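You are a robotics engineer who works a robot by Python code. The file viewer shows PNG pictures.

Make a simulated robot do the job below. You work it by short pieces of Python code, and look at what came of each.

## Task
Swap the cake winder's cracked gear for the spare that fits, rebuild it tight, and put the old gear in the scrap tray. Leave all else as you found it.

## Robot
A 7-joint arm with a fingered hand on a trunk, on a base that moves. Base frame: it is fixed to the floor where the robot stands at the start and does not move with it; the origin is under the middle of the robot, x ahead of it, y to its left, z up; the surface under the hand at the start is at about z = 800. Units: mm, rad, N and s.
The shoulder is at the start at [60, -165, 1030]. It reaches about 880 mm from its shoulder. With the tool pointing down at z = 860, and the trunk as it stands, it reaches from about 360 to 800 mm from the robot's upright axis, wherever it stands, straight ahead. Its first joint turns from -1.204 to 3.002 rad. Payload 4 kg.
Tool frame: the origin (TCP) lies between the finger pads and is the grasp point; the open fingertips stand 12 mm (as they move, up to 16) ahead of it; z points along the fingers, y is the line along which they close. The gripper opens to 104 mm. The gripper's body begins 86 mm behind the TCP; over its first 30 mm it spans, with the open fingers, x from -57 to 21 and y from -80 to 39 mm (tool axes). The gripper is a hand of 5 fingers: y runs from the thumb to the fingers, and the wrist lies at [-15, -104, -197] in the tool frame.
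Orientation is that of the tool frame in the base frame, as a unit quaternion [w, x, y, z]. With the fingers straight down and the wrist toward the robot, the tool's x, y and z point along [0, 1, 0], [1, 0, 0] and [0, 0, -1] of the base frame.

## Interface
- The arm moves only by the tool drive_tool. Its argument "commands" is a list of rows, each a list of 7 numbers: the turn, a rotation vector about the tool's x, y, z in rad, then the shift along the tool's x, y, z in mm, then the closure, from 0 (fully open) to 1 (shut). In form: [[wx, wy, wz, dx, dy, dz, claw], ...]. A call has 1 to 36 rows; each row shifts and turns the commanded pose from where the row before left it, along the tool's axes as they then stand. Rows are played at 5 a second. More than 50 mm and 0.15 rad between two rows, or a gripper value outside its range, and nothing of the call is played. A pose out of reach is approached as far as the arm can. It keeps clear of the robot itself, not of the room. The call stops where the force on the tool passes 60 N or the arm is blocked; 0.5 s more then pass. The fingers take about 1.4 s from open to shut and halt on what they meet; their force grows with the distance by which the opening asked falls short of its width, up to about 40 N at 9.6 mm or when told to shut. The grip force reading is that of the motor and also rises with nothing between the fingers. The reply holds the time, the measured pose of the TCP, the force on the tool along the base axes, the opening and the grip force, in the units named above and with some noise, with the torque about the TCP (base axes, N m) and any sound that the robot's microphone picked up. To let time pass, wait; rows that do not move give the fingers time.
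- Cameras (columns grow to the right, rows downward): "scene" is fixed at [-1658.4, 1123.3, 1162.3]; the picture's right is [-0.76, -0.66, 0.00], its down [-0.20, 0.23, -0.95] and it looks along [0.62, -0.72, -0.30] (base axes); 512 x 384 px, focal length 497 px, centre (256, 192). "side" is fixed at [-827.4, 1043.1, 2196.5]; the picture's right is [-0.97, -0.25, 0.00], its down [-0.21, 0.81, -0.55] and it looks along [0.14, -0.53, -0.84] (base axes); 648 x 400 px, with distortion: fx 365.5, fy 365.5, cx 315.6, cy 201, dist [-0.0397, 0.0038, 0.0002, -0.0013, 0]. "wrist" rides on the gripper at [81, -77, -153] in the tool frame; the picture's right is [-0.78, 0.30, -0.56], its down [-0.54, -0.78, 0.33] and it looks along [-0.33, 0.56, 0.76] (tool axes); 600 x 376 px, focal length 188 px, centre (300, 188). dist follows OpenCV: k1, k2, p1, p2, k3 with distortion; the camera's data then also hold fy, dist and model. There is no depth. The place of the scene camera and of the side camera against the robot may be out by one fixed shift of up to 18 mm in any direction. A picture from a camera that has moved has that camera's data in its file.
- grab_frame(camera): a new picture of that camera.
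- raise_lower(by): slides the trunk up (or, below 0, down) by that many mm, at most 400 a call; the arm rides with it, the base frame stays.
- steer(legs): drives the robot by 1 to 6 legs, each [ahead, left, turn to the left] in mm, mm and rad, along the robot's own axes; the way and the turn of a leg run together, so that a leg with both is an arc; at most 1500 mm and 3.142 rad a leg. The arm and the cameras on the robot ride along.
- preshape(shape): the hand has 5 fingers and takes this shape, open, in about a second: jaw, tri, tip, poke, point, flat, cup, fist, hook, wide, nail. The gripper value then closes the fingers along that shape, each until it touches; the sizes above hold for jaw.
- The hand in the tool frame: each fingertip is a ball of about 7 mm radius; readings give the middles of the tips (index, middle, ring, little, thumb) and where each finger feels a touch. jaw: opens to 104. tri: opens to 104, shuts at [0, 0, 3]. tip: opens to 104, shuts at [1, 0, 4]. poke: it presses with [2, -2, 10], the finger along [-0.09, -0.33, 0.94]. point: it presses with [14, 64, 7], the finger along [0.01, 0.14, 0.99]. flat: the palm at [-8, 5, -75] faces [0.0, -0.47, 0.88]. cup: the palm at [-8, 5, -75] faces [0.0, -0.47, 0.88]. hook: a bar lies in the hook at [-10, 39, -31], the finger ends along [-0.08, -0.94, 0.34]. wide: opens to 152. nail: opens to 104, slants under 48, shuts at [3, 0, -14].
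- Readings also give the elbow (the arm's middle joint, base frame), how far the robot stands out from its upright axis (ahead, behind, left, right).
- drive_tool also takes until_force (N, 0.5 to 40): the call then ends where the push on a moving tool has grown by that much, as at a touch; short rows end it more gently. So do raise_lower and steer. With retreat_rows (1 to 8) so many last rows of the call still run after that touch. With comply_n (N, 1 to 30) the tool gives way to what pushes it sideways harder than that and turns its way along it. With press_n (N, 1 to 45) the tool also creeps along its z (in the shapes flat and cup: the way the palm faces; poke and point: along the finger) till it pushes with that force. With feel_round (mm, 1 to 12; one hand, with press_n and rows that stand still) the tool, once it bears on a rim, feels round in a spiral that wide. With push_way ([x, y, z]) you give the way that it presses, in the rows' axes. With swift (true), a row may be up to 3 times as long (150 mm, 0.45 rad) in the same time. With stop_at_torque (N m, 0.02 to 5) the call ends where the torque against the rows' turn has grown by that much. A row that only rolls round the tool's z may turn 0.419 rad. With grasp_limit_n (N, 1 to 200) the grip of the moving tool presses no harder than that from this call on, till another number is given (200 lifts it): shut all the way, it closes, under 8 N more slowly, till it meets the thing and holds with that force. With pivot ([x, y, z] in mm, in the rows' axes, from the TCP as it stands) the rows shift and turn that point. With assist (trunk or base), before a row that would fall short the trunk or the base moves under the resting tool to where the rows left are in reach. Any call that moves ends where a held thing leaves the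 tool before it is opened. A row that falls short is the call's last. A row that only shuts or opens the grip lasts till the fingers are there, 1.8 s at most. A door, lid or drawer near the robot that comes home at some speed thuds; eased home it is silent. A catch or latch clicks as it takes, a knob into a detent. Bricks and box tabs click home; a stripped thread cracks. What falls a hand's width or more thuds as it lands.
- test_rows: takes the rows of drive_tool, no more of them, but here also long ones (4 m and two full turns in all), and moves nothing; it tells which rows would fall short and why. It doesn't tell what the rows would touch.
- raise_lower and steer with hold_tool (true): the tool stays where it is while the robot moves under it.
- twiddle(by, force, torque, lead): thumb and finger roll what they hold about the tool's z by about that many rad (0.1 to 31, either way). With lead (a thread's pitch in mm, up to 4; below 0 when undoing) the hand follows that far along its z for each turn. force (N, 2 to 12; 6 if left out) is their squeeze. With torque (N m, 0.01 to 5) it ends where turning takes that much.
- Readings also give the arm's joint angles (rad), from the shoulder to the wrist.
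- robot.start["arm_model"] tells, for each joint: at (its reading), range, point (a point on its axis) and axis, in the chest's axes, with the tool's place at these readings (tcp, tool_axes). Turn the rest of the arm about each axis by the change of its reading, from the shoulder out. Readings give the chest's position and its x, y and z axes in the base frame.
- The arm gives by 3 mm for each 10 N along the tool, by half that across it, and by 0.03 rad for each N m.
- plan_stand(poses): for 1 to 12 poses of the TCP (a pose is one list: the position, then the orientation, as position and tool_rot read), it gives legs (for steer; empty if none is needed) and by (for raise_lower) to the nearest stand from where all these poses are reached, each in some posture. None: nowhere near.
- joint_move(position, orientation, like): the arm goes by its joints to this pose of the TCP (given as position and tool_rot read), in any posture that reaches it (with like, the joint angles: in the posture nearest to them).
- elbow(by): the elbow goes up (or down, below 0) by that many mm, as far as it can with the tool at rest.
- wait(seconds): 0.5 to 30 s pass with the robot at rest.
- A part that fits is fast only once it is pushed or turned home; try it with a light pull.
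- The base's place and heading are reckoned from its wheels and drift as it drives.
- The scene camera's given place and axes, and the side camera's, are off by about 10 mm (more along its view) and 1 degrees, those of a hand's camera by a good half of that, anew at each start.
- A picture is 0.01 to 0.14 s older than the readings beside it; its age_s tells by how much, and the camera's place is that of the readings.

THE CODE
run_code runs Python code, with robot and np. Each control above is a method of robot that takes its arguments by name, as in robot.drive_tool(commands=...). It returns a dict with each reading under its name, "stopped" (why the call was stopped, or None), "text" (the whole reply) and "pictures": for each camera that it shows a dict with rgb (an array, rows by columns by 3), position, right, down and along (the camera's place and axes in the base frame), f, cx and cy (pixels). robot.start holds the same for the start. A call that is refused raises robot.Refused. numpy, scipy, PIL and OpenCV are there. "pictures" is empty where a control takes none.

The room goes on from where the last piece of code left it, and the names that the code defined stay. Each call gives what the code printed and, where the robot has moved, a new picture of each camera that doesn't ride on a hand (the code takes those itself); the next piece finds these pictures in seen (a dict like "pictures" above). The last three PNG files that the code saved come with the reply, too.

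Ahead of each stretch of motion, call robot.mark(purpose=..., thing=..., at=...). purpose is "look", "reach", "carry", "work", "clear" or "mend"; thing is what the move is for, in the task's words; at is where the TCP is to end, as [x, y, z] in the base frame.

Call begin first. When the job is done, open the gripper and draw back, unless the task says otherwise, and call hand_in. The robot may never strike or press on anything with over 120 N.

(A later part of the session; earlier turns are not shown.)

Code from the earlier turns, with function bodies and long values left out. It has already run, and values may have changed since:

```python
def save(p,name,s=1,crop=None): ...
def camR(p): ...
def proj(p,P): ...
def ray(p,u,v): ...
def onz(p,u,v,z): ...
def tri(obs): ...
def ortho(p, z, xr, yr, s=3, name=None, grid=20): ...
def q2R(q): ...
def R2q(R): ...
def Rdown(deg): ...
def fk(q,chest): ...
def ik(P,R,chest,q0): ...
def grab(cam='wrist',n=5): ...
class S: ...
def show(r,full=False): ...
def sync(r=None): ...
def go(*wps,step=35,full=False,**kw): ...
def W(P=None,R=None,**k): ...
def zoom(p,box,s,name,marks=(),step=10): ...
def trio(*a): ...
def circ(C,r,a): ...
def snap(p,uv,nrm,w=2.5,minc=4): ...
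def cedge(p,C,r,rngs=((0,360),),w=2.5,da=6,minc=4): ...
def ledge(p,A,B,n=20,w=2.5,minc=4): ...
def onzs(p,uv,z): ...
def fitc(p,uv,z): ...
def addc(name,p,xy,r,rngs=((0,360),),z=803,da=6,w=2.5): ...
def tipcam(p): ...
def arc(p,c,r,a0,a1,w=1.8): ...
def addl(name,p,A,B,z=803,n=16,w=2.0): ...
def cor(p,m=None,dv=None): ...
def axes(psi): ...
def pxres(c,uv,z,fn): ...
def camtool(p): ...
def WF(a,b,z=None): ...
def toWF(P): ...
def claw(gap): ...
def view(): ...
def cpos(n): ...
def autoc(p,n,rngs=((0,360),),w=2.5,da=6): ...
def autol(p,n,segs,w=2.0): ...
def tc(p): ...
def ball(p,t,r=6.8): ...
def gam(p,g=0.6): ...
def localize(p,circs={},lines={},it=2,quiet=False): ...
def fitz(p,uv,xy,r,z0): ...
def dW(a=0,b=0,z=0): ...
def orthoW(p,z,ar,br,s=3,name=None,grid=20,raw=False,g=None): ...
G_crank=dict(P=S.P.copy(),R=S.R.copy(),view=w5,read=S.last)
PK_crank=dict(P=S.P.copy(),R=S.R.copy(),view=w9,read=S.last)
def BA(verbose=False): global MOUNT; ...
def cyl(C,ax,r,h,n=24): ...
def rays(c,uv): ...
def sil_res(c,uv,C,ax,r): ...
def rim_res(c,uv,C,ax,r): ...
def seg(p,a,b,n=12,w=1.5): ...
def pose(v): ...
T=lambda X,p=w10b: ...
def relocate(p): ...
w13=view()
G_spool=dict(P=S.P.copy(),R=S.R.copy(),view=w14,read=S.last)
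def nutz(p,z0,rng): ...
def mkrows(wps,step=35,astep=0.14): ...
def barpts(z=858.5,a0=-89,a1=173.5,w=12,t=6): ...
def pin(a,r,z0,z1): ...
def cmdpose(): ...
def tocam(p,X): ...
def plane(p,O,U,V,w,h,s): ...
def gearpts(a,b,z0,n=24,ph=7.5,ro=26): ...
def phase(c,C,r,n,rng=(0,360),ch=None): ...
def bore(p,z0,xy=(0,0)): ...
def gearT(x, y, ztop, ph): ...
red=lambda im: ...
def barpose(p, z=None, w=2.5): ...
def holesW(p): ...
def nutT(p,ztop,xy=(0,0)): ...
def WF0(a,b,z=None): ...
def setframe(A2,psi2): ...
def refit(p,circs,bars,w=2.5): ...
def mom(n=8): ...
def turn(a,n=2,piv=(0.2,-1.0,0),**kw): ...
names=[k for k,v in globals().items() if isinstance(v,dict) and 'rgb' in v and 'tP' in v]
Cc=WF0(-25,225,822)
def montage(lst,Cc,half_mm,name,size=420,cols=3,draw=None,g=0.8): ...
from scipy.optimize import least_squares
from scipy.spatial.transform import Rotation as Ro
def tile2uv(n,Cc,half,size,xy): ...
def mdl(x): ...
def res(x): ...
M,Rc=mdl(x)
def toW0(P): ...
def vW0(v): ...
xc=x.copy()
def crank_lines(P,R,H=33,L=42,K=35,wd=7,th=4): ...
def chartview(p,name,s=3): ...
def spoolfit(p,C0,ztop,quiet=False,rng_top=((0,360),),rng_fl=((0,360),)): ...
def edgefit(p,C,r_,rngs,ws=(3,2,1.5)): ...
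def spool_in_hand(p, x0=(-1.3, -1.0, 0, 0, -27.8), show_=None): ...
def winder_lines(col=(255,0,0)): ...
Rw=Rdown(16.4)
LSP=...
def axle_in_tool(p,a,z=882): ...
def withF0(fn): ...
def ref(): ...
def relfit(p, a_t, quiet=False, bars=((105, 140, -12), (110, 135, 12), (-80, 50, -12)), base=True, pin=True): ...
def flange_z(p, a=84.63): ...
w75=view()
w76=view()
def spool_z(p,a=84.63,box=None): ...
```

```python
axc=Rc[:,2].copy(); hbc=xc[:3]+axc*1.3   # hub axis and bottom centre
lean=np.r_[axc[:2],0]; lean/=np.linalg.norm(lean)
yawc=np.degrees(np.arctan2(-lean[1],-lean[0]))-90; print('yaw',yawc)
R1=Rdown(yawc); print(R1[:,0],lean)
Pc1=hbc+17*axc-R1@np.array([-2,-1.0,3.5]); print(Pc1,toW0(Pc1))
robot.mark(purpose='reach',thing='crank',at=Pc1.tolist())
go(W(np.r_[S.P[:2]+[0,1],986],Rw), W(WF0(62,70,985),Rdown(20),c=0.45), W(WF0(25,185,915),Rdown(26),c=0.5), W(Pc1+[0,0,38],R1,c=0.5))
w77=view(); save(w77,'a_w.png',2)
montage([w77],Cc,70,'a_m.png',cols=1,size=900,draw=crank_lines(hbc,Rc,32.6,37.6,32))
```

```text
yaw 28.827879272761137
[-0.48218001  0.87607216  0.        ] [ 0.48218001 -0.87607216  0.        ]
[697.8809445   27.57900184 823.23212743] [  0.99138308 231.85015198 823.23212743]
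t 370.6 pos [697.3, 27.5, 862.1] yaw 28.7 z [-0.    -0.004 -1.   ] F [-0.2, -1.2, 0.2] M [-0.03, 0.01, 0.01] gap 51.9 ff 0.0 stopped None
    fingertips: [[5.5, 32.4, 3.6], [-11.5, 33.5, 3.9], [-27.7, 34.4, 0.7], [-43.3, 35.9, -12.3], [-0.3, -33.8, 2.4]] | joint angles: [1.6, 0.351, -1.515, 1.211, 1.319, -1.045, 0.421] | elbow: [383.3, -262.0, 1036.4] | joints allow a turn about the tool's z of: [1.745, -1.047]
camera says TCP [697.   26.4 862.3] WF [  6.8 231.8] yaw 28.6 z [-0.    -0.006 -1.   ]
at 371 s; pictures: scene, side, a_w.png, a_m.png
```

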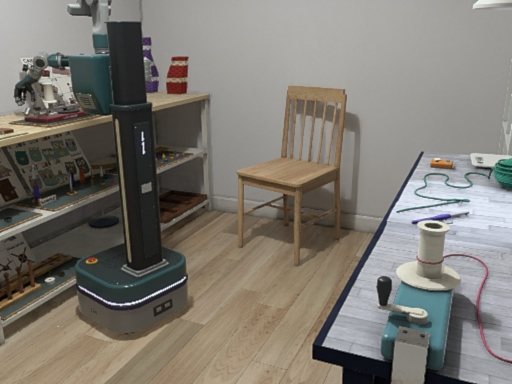

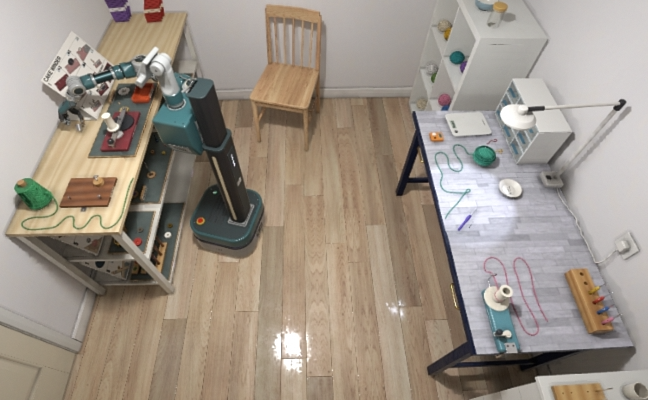

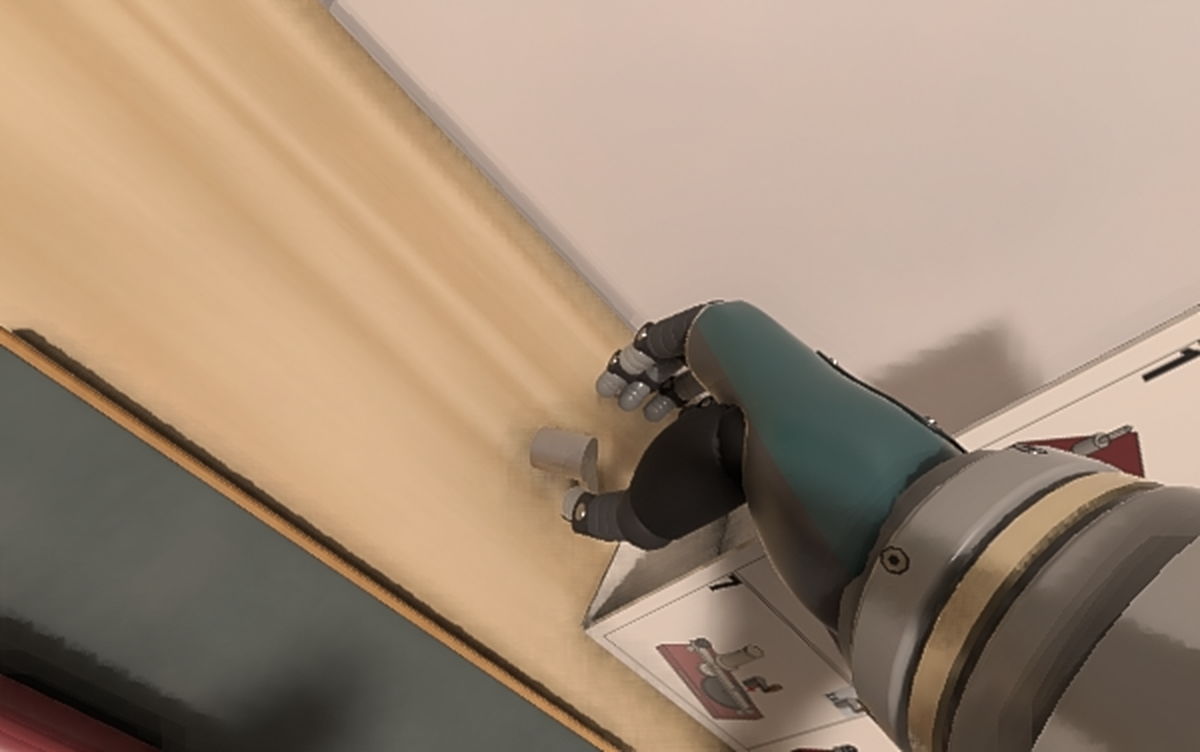

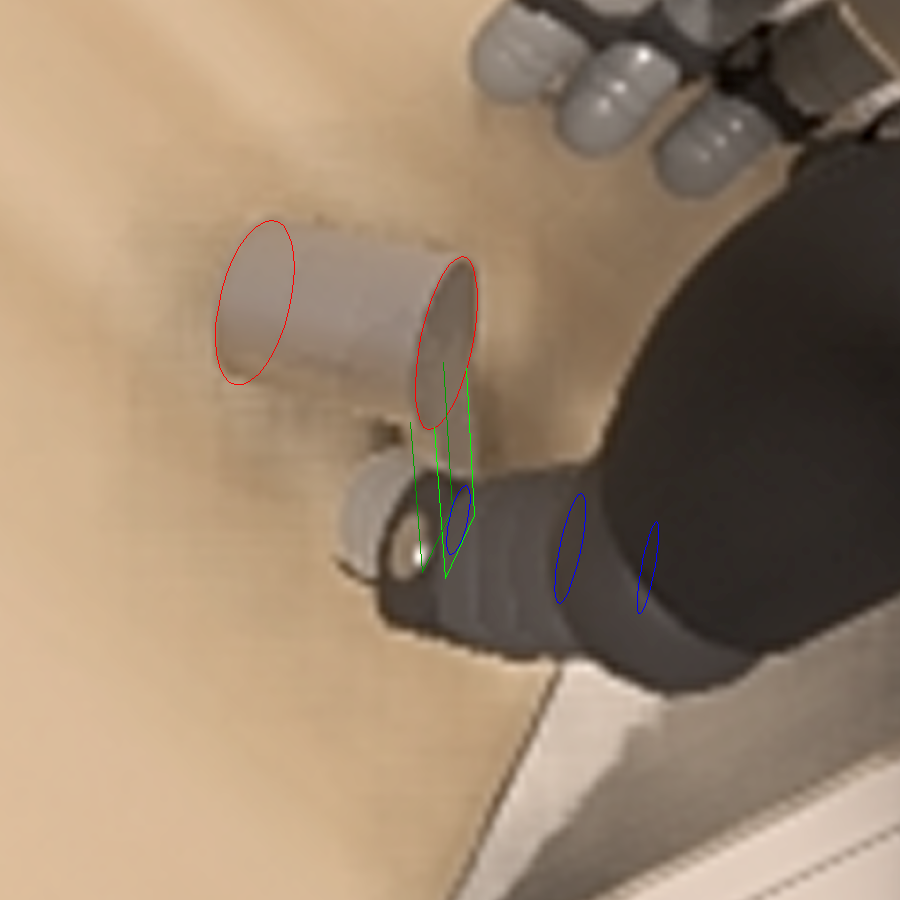

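```python
Ry=lambda d:Ro.from_rotvec([0,np.radians(d),0]).as_matrix()
shift=WF0(70,208,0)-WF0(1,231.85,0)
al=35
R2=R1@Ry(al)
Pc2=hbc+shift+21*axc-R2@np.array([-1.5,-1.0,3.5])
print('Pc2',Pc2,toW0(Pc2))
for nm,t in (('index',(6,25,4)),('middle',(-11,25,4)),('ring',(-28,25,0)),('little',(-43,28,-12)),('thumb',(0,-25,3))):
    print(nm,((Pc2+R2@np.array(t))[2]-7-798.5).round(1),end='; ')
Rct=R2.T@Rc; print('\ncrank axes in tool\n',Rct.round(3))
hb_t=R2.T@(hbc+shift-Pc2); print('hub bottom in tool',hb_t, 'knob top',(hb_t+Rct@[37.6,0,65]).round(1))
Rfin=np.c_[-dW(1,0,0),-dW(0,1,0),[0,0,1]]
print(np.linalg.det(Rfin))
Rfin=np.c_[-dW(1,0,0),np.cross([0,0,1],-dW(1,0,0)),[0,0,1]]
R3=Rfin@Rct.T; P3=WF(0,0,858.5)-R3@hb_t; print('P3',toWF(P3),P3[2]); print(R3.round(3))
wps=[W(Pc1,R1),W(Pc1+shift,R1),W(Pc2,R2),W(Pc2+[0,0,40],R2),W(P3+[0,0,40],R3),W(P3,R3)]
rows=mkrows(wps,step=50,astep=0.15)
rows=rows[0] if isinstance(rows,tuple) else rows
print(len(rows)); print(robot.test_rows(commands=rows)['text'])
```

```text
Pc2 [658.56059421  82.4510673  826.35761305] [ 64.59283856 209.22520168 826.35761305]
index 21.0; middle 11.3; ring 4.8; little 6.0; thumb 18.4; 
crank axes in tool
 [[-0.894 -0.422 -0.149]
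 [-0.426  0.905 -0.   ]
 [ 0.135  0.064 -0.989]]
hub bottom in tool [ 1.62969049 -1.         24.26547706] knob top [-41.7 -17.  -34.9]
-1.0
P3 [2.2398639  0.04987118] 882.7373635219521
[[-0.658  0.746  0.099]
 [ 0.738  0.666 -0.111]
 [-0.149 -0.    -0.989]]
16
every row is in reach
fingertips at the last pose, as now bent (base frame): [[497.0, -18.0, 879.0], [509.0, -30.0, 881.0], [519.0, -42.0, 887.0], [530.0, -51.0, 902.0], [450.0, -67.0, 881.0]]
at 371 s; pictures: scene, side
```

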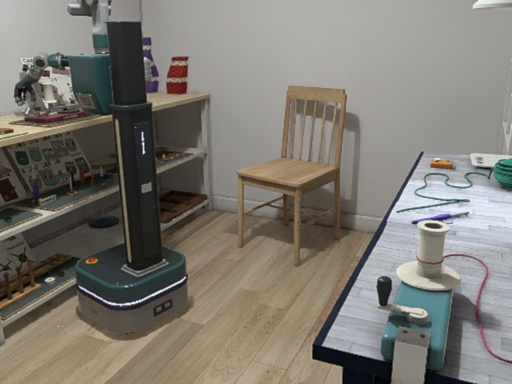

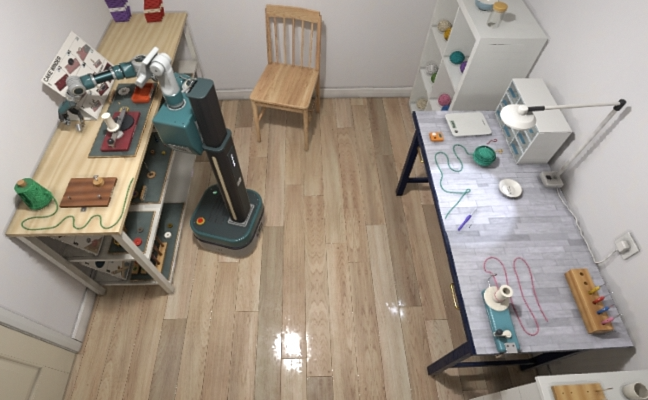

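```python
robot.mark(purpose='reach',thing='crank',at=Pc1.tolist())
go(W(Pc1+[0,0,10],R1,c=0.54), W(Pc1,R1,c=0.58), until_force=6)
r=robot.drive_tool(commands=[[0,0,0,0,0,0,1.0]],grasp_limit_n=12); S.claw=1.0; S.last=r
print(r['position'],r['contact_force'],r['finger_gap'],r['finger_force'],r['fingertips'],r['touch'])
w78=view()
montage([w78],Cc,70,'a_m.png',cols=1,size=900,draw=crank_lines(hbc,Rc,32.6,37.6,32))
```

```text
t 372.6 pos [696.9, 27.9, 823.8] yaw 28.4 z [-0.    -0.004 -1.   ] F [0.2, -0.6, 0.1] M [0.0, -0.01, 0.0] gap 44.2 ff 0.1 stopped None
    fingertips: [[5.7, 29.0, 3.9], [-10.6, 29.0, 2.6], [-28.3, 30.0, -0.5], [-41.9, 30.9, -11.8], [0.5, -28.1, 3.0]] | joint angles: [1.541, 0.353, -1.531, 1.218, 1.267, -0.995, 0.44] | elbow: [385.2, -264.9, 1017.3] | joints allow a turn about the tool's z of: [1.745, -1.047]
[696.4, 26.8, 823.1] [-0.5, 0.3, 0.3] 21.4 12.1 [[5.8, 18.8, 3.9], [-11.1, 18.6, 4.5], [-27.5, 12.9, -0.2], [-43.4, 15.3, -11.1], [-0.2, -16.5, 2.0]] [[6.1, 13.9, 4.2], [-10.4, 13.3, 2.5], None, None, [1.4, -10.3, 1.9]]
camera says TCP [698.4  27.1 823.6] WF [  7.1 233.4] yaw 28.57 z [ 0.001 -0.009 -1.   ]
at 374 s; pictures: scene, side, a_m.png
```

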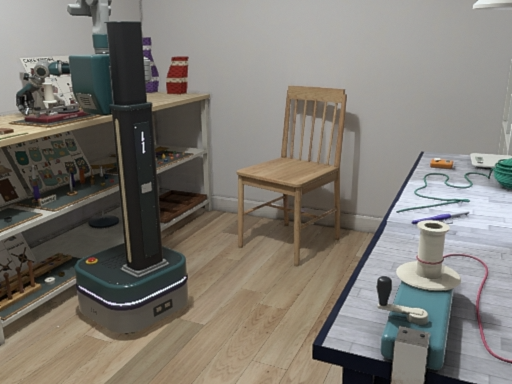

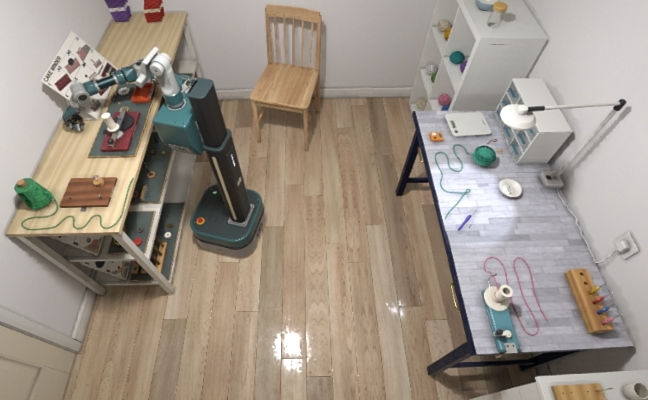

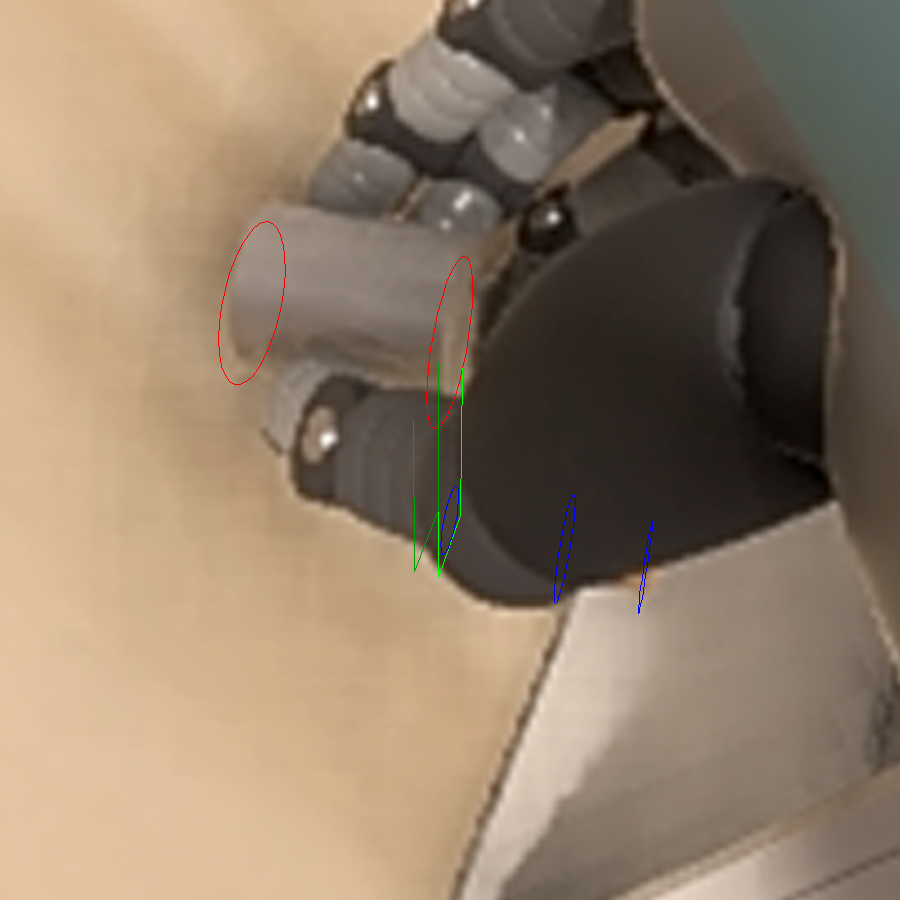

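```python
Ps=Pc1+shift
robot.mark(purpose='mend',thing='crank',at=Ps.tolist())
go(W(Pc1+0.12*shift+[0,0,7],R1), W(Pc1+0.9*shift+[0,0,7],R1,n=2), W(Ps+[0,0,3],R1))
w79=view()
go(W(Ps+[0,0,-2],R1,n=2),until_force=2.5)
w80=view()
montage([w79,w80],Cc+shift,70,'a_m.png',cols=2,size=650,draw=crank_lines(hbc+shift,Rc,32.6,37.6,32))
```

```text
t 375.8 pos [654.3, 85.6, 824.8] yaw 28.4 z [-0.    -0.004 -1.   ] F [0.3, 0.3, -0.9] M [0.04, 0.0, -0.01] gap 21.1 ff 12.1 stopped None
    fingertips: [[6.0, 18.1, 4.6], [-10.7, 17.0, 4.0], [-27.6, 11.5, 0.3], [-43.4, 15.3, -11.1], [1.0, -16.1, 1.9]] | touch: [[6.5, 13.3, 4.2], [-10.1, 12.6, 1.9], -, -, [1.0, -10.5, 1.9]] | joint angles: [1.566, 0.29, -1.567, 1.34, 1.183, -1.04, 0.656] | elbow: [389.7, -244.4, 1023.8] | joints allow a turn about the tool's z of: [1.745, -1.222]
camera says TCP [656.1  86.  824.9] WF [ 75.6 209.5] yaw 28.53 z [ 0.001 -0.007 -1.   ]
t 377.0 pos [655.7, 86.1, 822.9] yaw 28.4 z [-0.    -0.004 -1.   ] F [0.2, -0.1, -1.1] M [0.0, 0.01, -0.02] gap 21.0 ff 12.4 stopped stopped in row 2: the force on the tool changed by as much as was asked; the commanded pose now lies on the row's line, as far along as the tool got
    fingertips: [[6.0, 18.1, 4.6], [-10.7, 17.0, 4.0], [-27.6, 11.5, 0.3], [-43.4, 15.3, -11.1], [1.0, -16.1, 1.9]] | touch: [[5.9, 14.2, 4.3], [-11.0, 11.6, 2.3], -, -, [1.1, -11.1, 2.3]] | joint angles: [1.56, 0.286, -1.567, 1.337, 1.18, -1.037, 0.654] | elbow: [393.4, -242.2, 1020.9] | joints allow a turn about the tool's z of: [1.745, -1.222] | stopped in row 2: the force on the tool changed by as much as was asked; the commanded pose now lies on the row's line, as far along as the tool got
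camera says TCP [656.7  86.1 822. ] WF [ 75.5 210.1] yaw 28.51 z [-0.    -0.008 -1.   ]
at 377 s; pictures: scene, side, a_m.png
```

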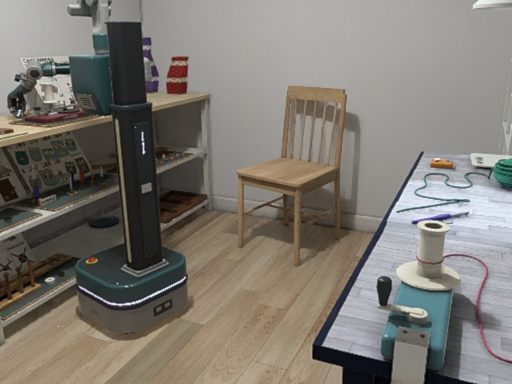

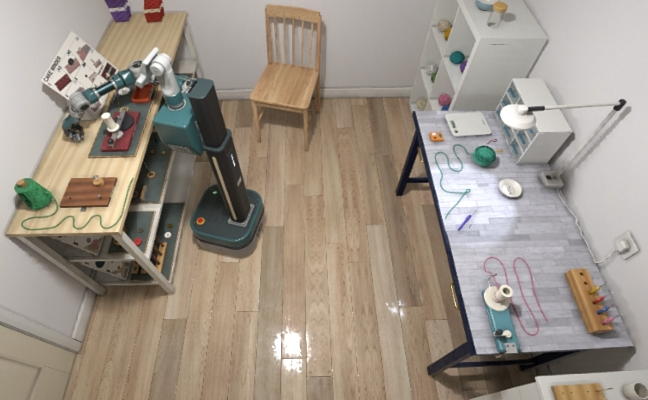

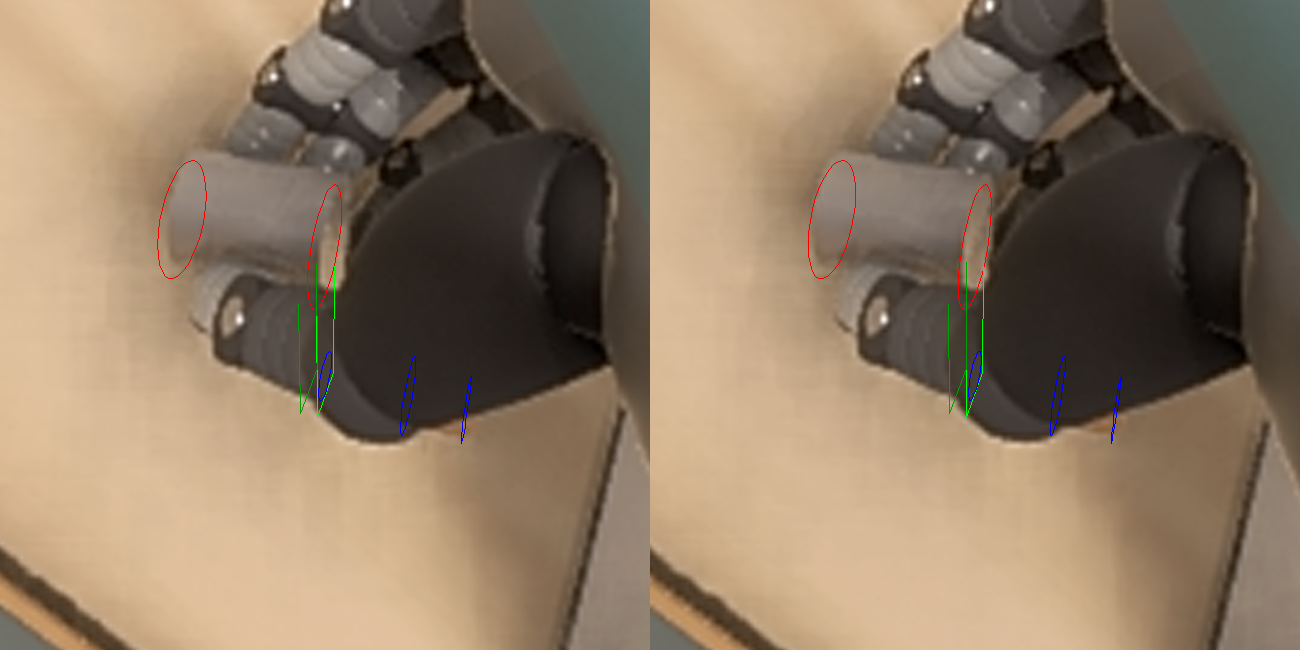

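```python
go(W(S.P,R1,c=0.57,n=1))
w81=view()
def hub_edges(c,hb,ax,H=32.6,r_=13.1,w=2.0,sides=(0,1),zr=((3,29),(3,29)),bot=True,top=None):
    # silhouette lines of the hub, far half of bottom rim, (part of) top rim
    v=c['position']-(hb+ax*H/2); vp=v-(v@ax)*ax; d=np.linalg.norm(vp); e1=vp/d; e2=np.cross(ax,e1)
    s=r_/d; out={}
    us=[]
    for k in sides:
        sg=1 if k==0 else -1
        n=e1*s+sg*e2*np.sqrt(1-s*s)
        us+=list(ledge(c,hb+ax*zr[k][0]+r_*n,hb+ax*zr[k][1]+r_*n,n=12,w=w))
    out['sil']=np.array(us)
    def arc(C,a0,a1):
        pts=[]
        for a in np.arange(a0,a1,10):
            A=C+r_*(e1*np.cos(np.radians(a-6))+e2*np.sin(np.radians(a-6))); B=C+r_*(e1*np.cos(np.radians(a+6))+e2*np.sin(np.radians(a+6)))
            u=ledge(c,A,B,n=3,w=w)
            if len(u): pts.append(np.array(u).mean(0))
        return np.array(pts)
    out['bot']=arc(hb,*(bot if bot is not True else (-65,70))) if bot else np.zeros((0,2))
    out['top']=np.vstack([arc(hb+ax*H,*t) for t in top]) if top else np.zeros((0,2))
    return out
def hub_res(c,E,hb,ax,H=32.6,r_=13.1):
    o=[]
    if len(E['sil']): o.append(sil_res(c,E['sil'],hb,ax,r_))
    if len(E['bot']): o.append(rim_res(c,E['bot'],hb,ax,r_))
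    if len(E['top']): o.append(rim_res(c,E['top'],hb+ax*H,ax,r_))
    return np.concatenate([np.ravel(q) for q in o])
def restfit(p,hb0,R0_,name=None,**kw):
    c=cor(p); x=np.zeros(3)
    f=lambda x:(hb0+np.r_[x[:2],0],Ro.from_rotvec([0,0,x[2]]).as_matrix()@R0_)
    for wd in (4,2.5,1.5):
        hb,R=f(x); E=hub_edges(c,hb,R[:,2],w=wd,**kw)
        o=least_squares(lambda x:np.r_[hub_res(c,E,f(x)[0],f(x)[1][:,2]),x[2]*3],x,loss='soft_l1',f_scale=.3); x=o.x
    print('fit',x.round(3),o.fun.std().round(2))
    if name:
        uv=np.array(proj(c,hb+R[:,2]*16)).ravel().astype(int)
        zoom(p,(uv[0]-40,uv[1]-35,uv[0]+40,uv[1]+45),10,name,marks=list(E['sil'])+list(E['bot'])+list(E['top']))
    return f(x)
restfit(w77,hbc,Rc,top=((120,240),))
hb2,Rc2=restfit(w81,hbc+shift+[1,1,0],Rc,'a_z.png',top=((-60,60),))
montage([w81],Cc+shift,70,'a_m.png',cols=1,size=800,draw=crank_lines(hb2,Rc2,32.6,37.6,32))
```

```text
t 377.7 pos [656.1, 86.1, 822.6] yaw 28.9 z [-0.003 -0.005 -1.   ] F [-0.2, -0.1, 0.2] M [0.0, -0.04, 0.01] gap 23.2 ff 0.0 stopped None
    fingertips: [[6.2, 19.9, 3.6], [-10.5, 19.0, 4.2], [-27.5, 13.9, 0.6], [-43.6, 16.1, -12.6], [-0.6, -18.2, 3.1]] | joint angles: [1.559, 0.288, -1.566, 1.333, 1.187, -1.031, 0.641] | elbow: [393.4, -242.2, 1020.9] | joints allow a turn about the tool's z of: [1.745, -1.222]
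camera says TCP [658.   85.4 822.3] WF [ 74.5 211.2] yaw 28.99 z [-0.001 -0.005 -1.   ]
fit [ 1.123  0.084 -0.079] 0.61
fit [ 2.09  -1.709  0.027] 0.71
at 378 s; pictures: scene, side, a_z.png, a_m.png
```

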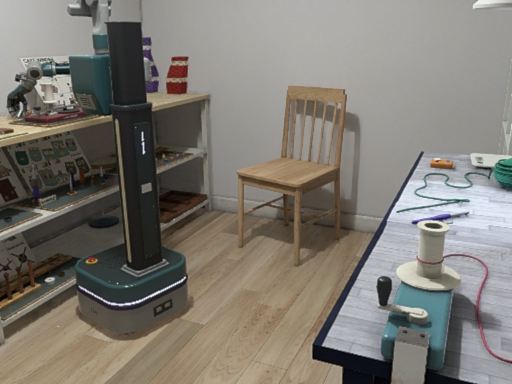

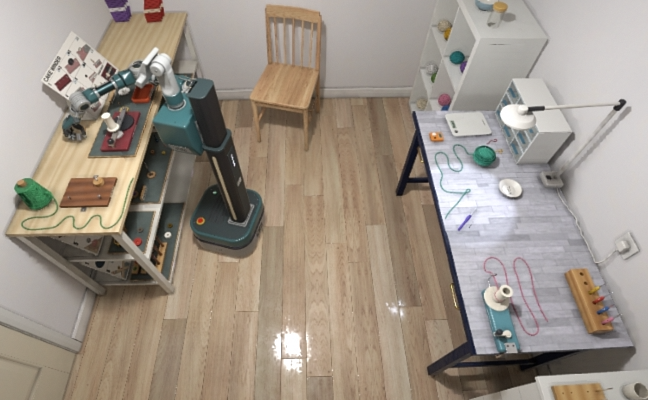

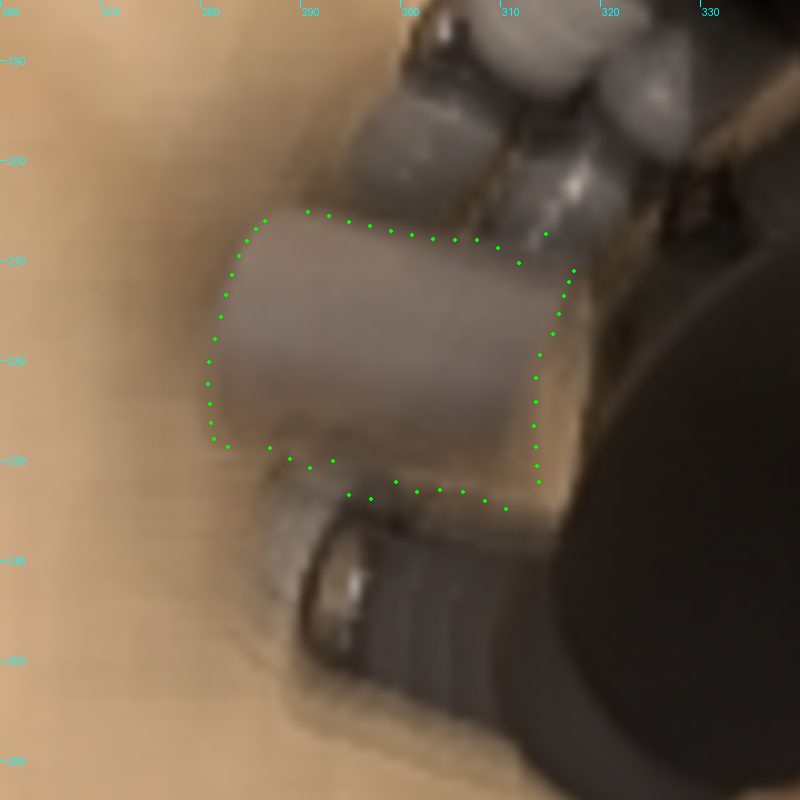

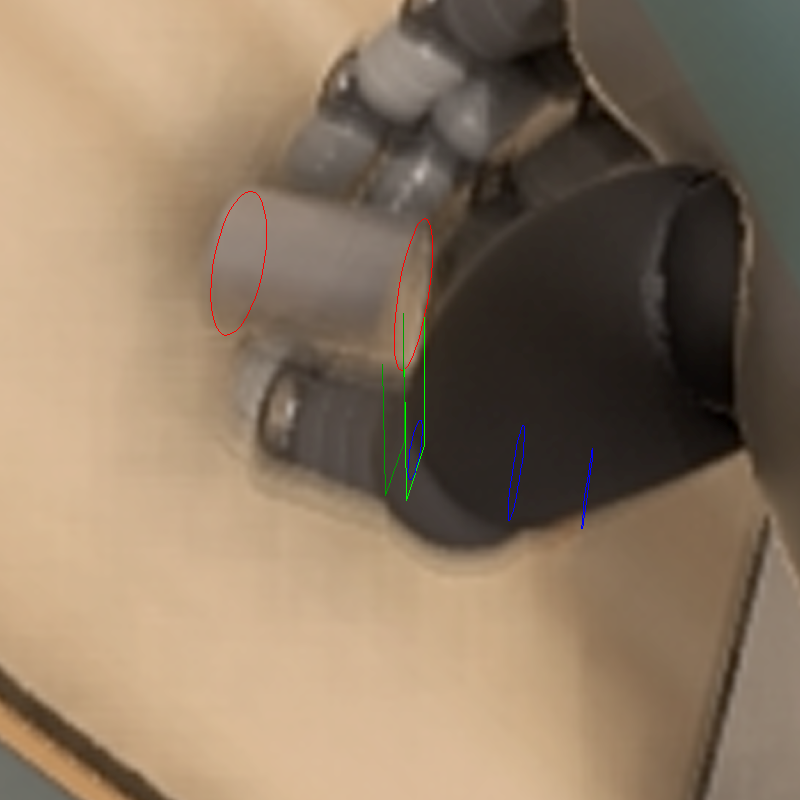

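```python
w81=view()
hb2,Rc2=restfit(w81,hbc+shift+[1,1,0],Rc,'a_z.png',top=((130,230),))
print(hb2-(hbc+shift))
montage([w81],Cc+shift,70,'a_m.png',cols=1,size=800,draw=crank_lines(hb2,Rc2,32.6,37.6,32))
```

```text
camera says TCP [656.6  84.5 821.7] WF [ 74.  209.6] yaw 29.04 z [-0.001 -0.007 -1.   ]
fit [-4.067 -3.817  0.226] 0.78
[-3.06723009 -2.8167522   0.        ]
at 379 s; pictures: a_z.png, a_m.png
```

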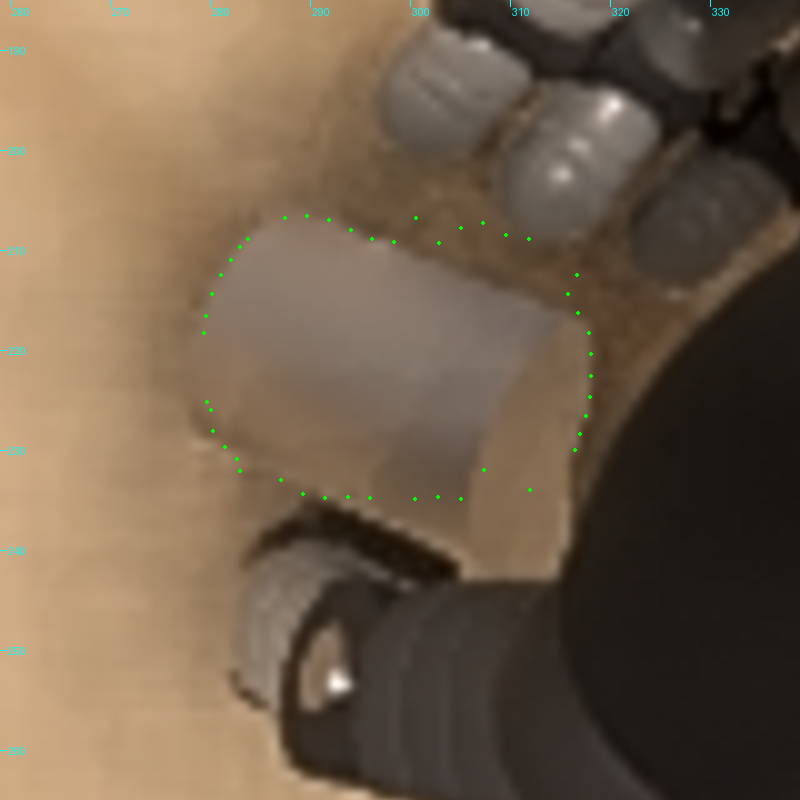

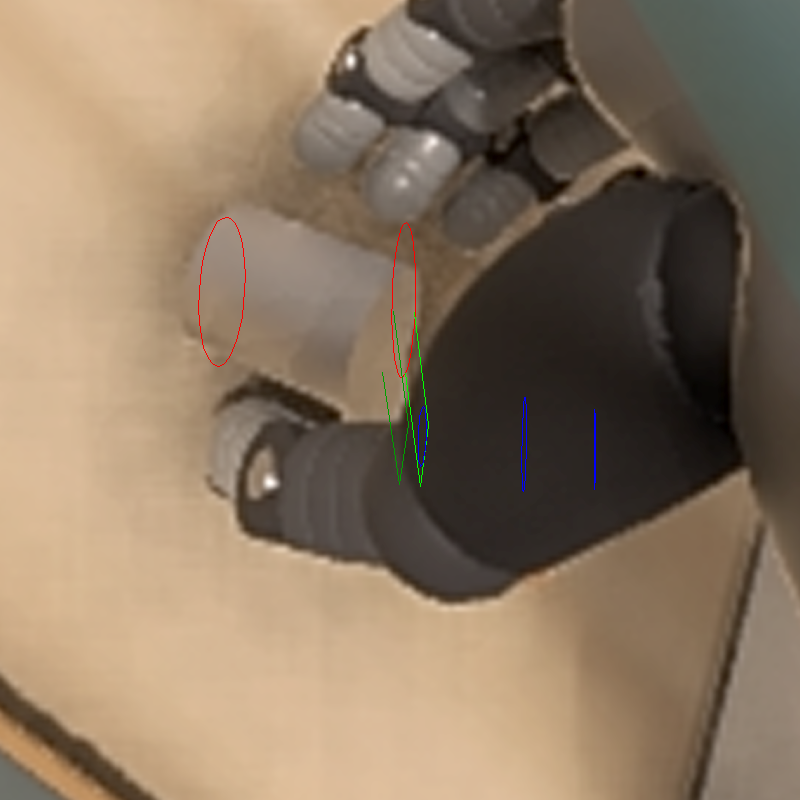

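```python
z2u=lambda L,o=(260,185),s=10:np.array(L,float)/s+np.array(o)-0.5+0.5/s*0
E={'sil':z2u([(320,218),(400,250),(480,283),(550,313),(215,445),(300,492),(380,527),(455,563)]),
   'bot':z2u([(290,213),(250,235),(215,290),(197,350),(192,400)]),
   'top':z2u([(555,315),(520,355),(490,420),(472,490),(590,335),(592,380),(582,430)])}
c=cor(w81)
def pose5(x):
    ax=np.array([np.sin(x[3])*np.cos(x[4]),np.sin(x[3])*np.sin(x[4]),np.cos(x[3])]); return x[:3],ax
def r5(x,E,c):
    hb,ax=pose5(x)
    return np.r_[hub_res(c,E,hb,ax),(hb[2]-13.1*np.sin(x[3])-798.5)*1.0]
x=np.r_[hbc+shift,np.radians(43),np.arctan2(axc[1],axc[0])-0.3]
o=least_squares(r5,x,args=(E,c)); x=o.x; print(o.fun.round(1)); print(x[:3]-(hbc+shift),np.degrees(x[3]),np.degrees(x[4]),'before',np.degrees(np.arctan2(axc[1],axc[0])))
for wd in (2,1.5):
    hb,ax=pose5(x); E2=hub_edges(c,hb,ax,w=wd,top=((-70,50),(100,190)),bot=(-75,75))
    o=least_squares(r5,x,args=(E2,c),loss='soft_l1',f_scale=.3); x=o.x
    print(x[:3]-(hbc+shift),np.degrees(x[3]),np.degrees(x[4]),o.fun.std())
hb2,ax2=pose5(x); x81=x.copy()
zoom(w81,(260,185,340,265),10,'a_z.png',marks=list(E2['sil'])+list(E2['bot'])+list(E2['top']))
def Rcr(ax,roll):
    dn=-(np.array([0,0,1.])-ax[2]*ax); dn/=np.linalg.norm(dn); X=Ro.from_rotvec(ax*np.radians(roll)).apply(dn)
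    return np.c_[X,np.cross(ax,X),ax]
print('old roll',[ (r_,np.round(Rcr(axc,r_)[:,0]@Rc[:,0],3)) for r_ in (-25,25)])
dr=[]
for r_ in (-25,0,25): dr+=crank_lines(hb2,Rcr(ax2,r_),32.6,37.6,32)[2:3]+crank_lines(hb2,Rcr(ax2,r_),32.6,37.6,32)[-2:]
montage([w81],Cc+shift,70,'a_m.png',cols=1,size=800,draw=dr+crank_lines(hb2,Rcr(ax2,0),32.6,37.6,32)[:2])
s=grab('side',8); uv=np.array(proj(s,Cc+shift)).ravel()
zoom(s,(int(uv[0])-35,int(uv[1])-30,int(uv[0])+25,int(uv[1])+30),12,'a_z2.png')
```

```text
[ 0.3  0.1 -0.2 -0.5 -0.3  0.4  0.2  0.4  0.2  0.3  0.1  0.4  0.4  0.6
  0.3  0.1  0.4  0.1  0.1  0.1 -0. ]
[ 0.34692229 -1.48336302 -0.224283  ] 41.82546815124501 -79.86973850205838 before -61.17212072723889
[-1.39904194 -1.44473577  1.40172428] 41.68053822791291 -80.09480700242688 0.49211918953921363
[-1.75327791 -1.51250207  2.05086424] 41.085346875215315 -80.41060447992808 0.5410743170270172
old roll [(-25, np.float64(1.0)), (25, np.float64(0.64))]
at 379 s; pictures: a_z.png, a_m.png, a_z2.png
```

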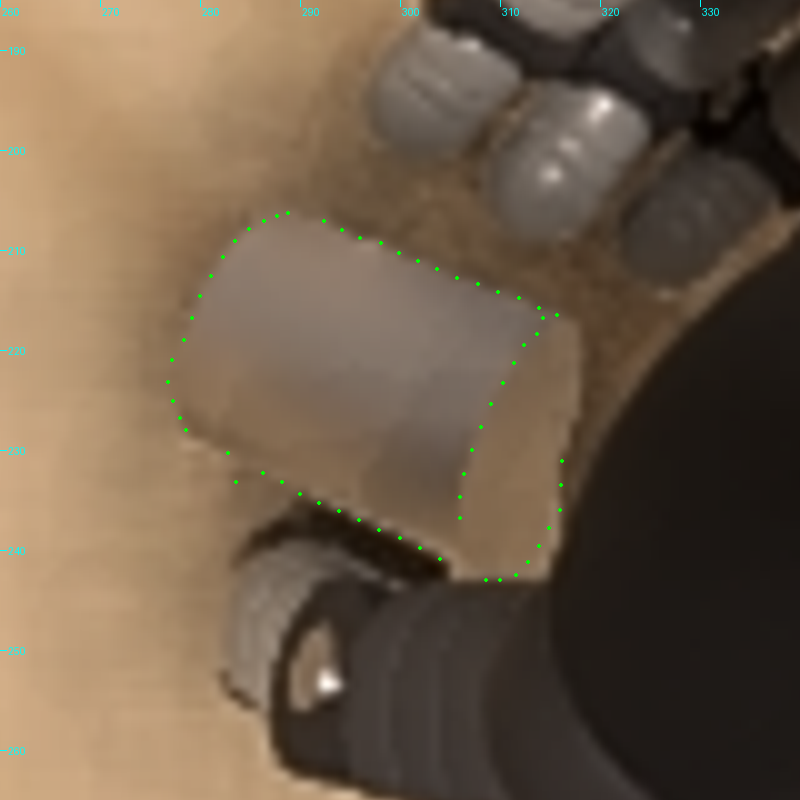

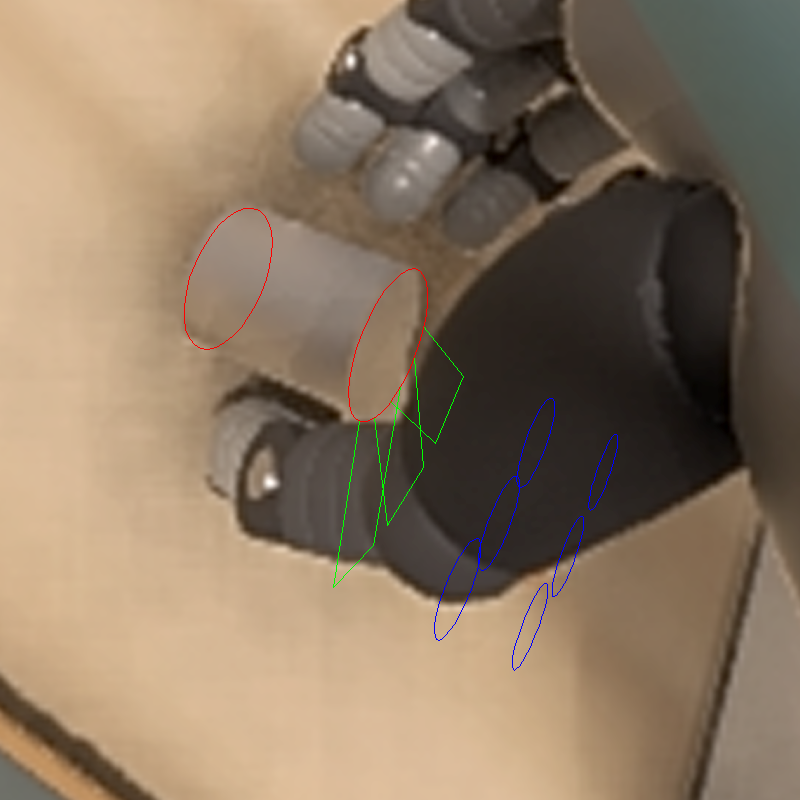

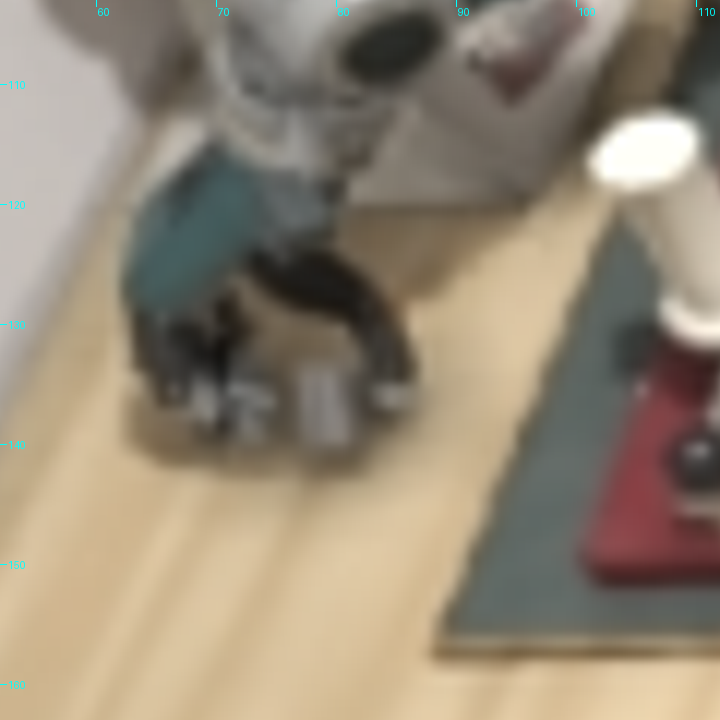

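```python
w82=view(); c=cor(w82); x=x81.copy()
for wd in (2.5,1.5):
    hb,ax=pose5(x); E2=hub_edges(c,hb,ax,w=wd,top=((-70,50),),bot=(-40,75))
    o=least_squares(r5,x,args=(E2,c),loss='soft_l1',f_scale=.3); x=o.x
print(x[:3]-x81[:3],np.degrees(x[3:]),np.degrees(x81[3:]), 'image change',np.abs(w82['rgb'][200:245,275:320].astype(float)-w81['rgb'][200:245,275:320]).mean())
xm=(x+x81)/2; hb2,ax2=pose5(xm)
# put it on the bench along the line of sight
v=hb2-c['position']; hb2=hb2+v*((798.5+13.1*np.sin(xm[3]))-hb2[2])/v[2]
yaw2=np.degrees(xm[4])+90; al=34
R2=Rdown(yaw2)@Ry(al)
Pc2=hb2+19.5*ax2-R2@np.array([-1.5,-0.5,3.5])
print(yaw2,hb2,Pc2,toW0(Pc2),S.P)
for nm,t in (('index',(6,25,4)),('middle',(-11,25,4)),('ring',(-28,25,0)),('little',(-43,28,-12)),('thumb',(0,-25,3))):
    print(nm,((Pc2+R2@np.array(t))[2]-7-798.5).round(1),end='; ')
off=S.P-(w81['tP']+w82['tP'])/2; print('cmd-actual',off)
```

```text
camera says TCP [656.6  84.5 821.7] WF [ 74.  209.6] yaw 29.04 z [-0.001 -0.007 -1.   ]
[ 0.85308729  0.64784992 -1.96045797] [ 43.85758934 -78.55072608] [ 41.08534688 -80.41060448] image change 0.35588477366255145
10.519334718210061 [649.70779705  93.96591287 807.34542101] [652.73351335  80.41001373 825.46930849] [ 64.24160809 203.0609979  825.46930849] [655.7  86.1 822.9]
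index 20.0; middle 10.5; ring 4.3; little 5.9; thumb 17.5; cmd-actual [-0.86746056  1.62288606  1.23579604]
at 379 s; pictures: none, as the robot has not moved
```

```python
robot.mark(purpose='mend',thing='crank',at=Pc2.tolist())
go(W(Pc2+[0,0.5,1.0],R2,c=0.57,n=6),until_force=6)
w83=view()
montage([w83],Cc+shift,70,'a_m.png',cols=1,size=800,draw=crank_lines(hb2,Rcr(ax2,0),32.6,37.6,32))
save(w83,'a_w.png',2)
```

```text
t 380.4 pos [652.9, 80.8, 826.6] yaw 10.7 z [-0.105  0.551 -0.828] F [-0.7, -0.5, 0.4] M [0.01, 0.03, 0.02] gap 43.6 ff 0.1 stopped None
    fingertips: [[5.5, 29.9, 3.6], [-11.0, 29.5, 3.6], [-28.0, 29.6, 0.0], [-43.2, 31.9, -12.2], [0.2, -30.8, 3.1]] | joint angles: [1.375, 0.48, -1.396, 1.442, 1.264, -0.787, 1.007] | elbow: [366.4, -306.9, 965.9] | joints allow a turn about the tool's z of: [1.92, -1.571]
camera says TCP [653.7  81.2 826.2] WF [ 71.7 205.9] yaw 10.74 z [-0.105  0.551 -0.828]
at 380 s; pictures: scene, side, a_m.png, a_w.png
```

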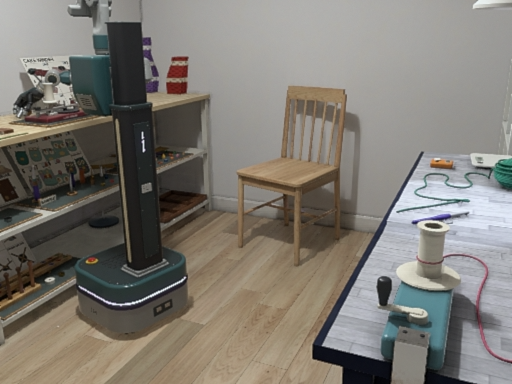

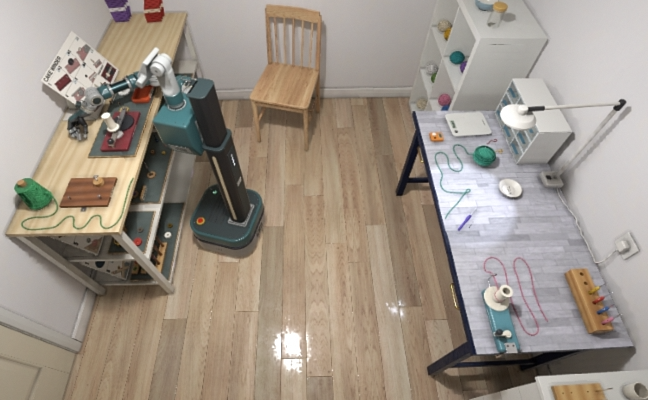

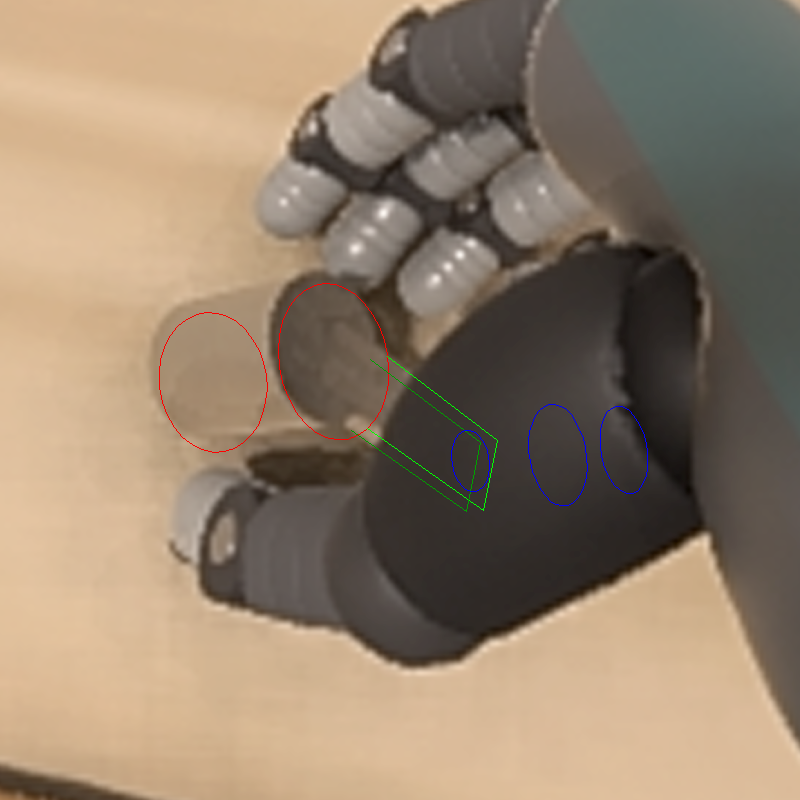

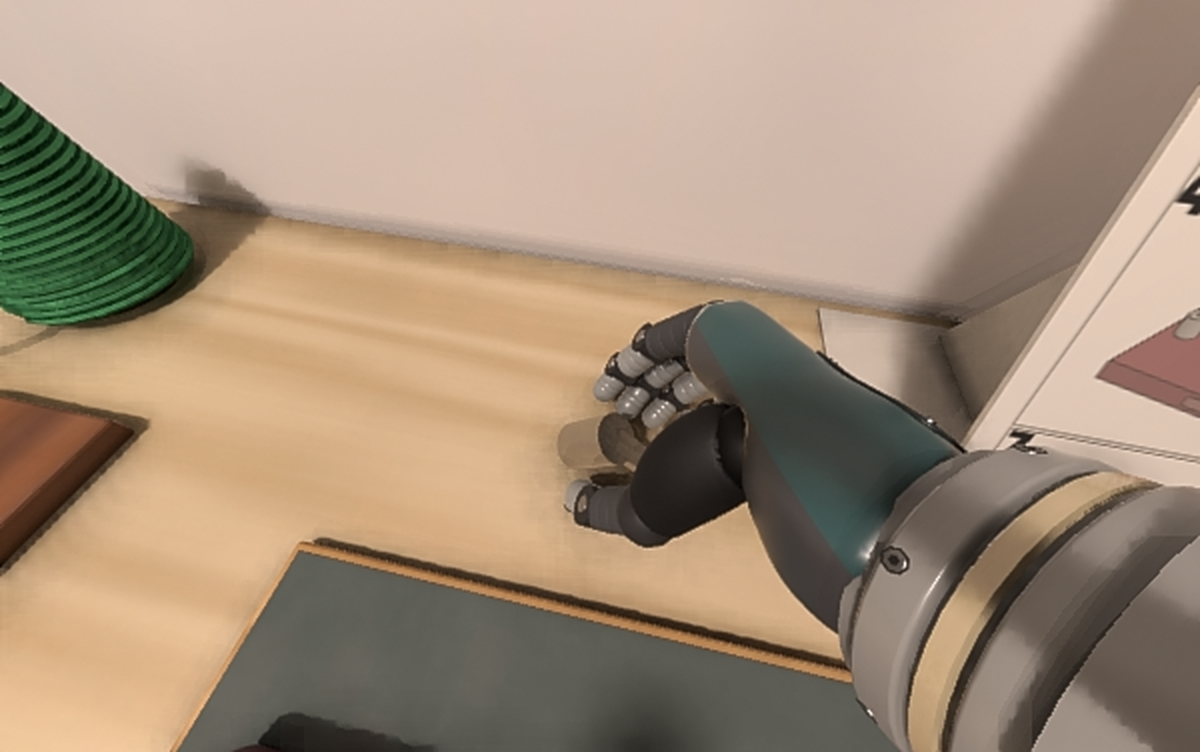

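```python
c=cor(w83); x=xm.copy(); x[:3]=hb2+[1.8,1.2,0]
for wd in (3,2,1.5):
    hb,ax=pose5(x); E3=hub_edges(c,hb,ax,w=wd,top=((-110,140),),bot=(-75,75),zr=((3,22),(3,22)))
    o=least_squares(lambda x:np.r_[r5(x,E3,c),(x[3:]-xm[3:])*15],x,loss='soft_l1',f_scale=.3); x=o.x
hb3,ax3=pose5(x); print(hb3-hb2,np.degrees(x[3:]),o.fun.std())
hbt=w83['tR'].T@(hb3-w83['tP']); axt=w83['tR'].T@ax3
print('bottom in tool',hbt.round(1),'axis',axt.round(3),'at z=3.5',(hbt+axt*(3.5-hbt[2])/axt[2]).round(1),'Z',((3.5-hbt[2])/axt[2]).round(1))
zoom(w83,(260,185,340,265),10,'a_z.png',marks=list(E3['sil'])+list(E3['bot'])+list(E3['top']))
```

```text
[ 1.20875905  2.50367773 -0.18743127] [ 43.56399563 -78.59748381] 0.20612226793035232
bottom in tool [ 2.1  0.1 24.5] axis [-0.164  0.008 -0.986] at z=3.5 [-1.3  0.2  3.5] Z 21.3
at 380 s; pictures: a_z.png
```

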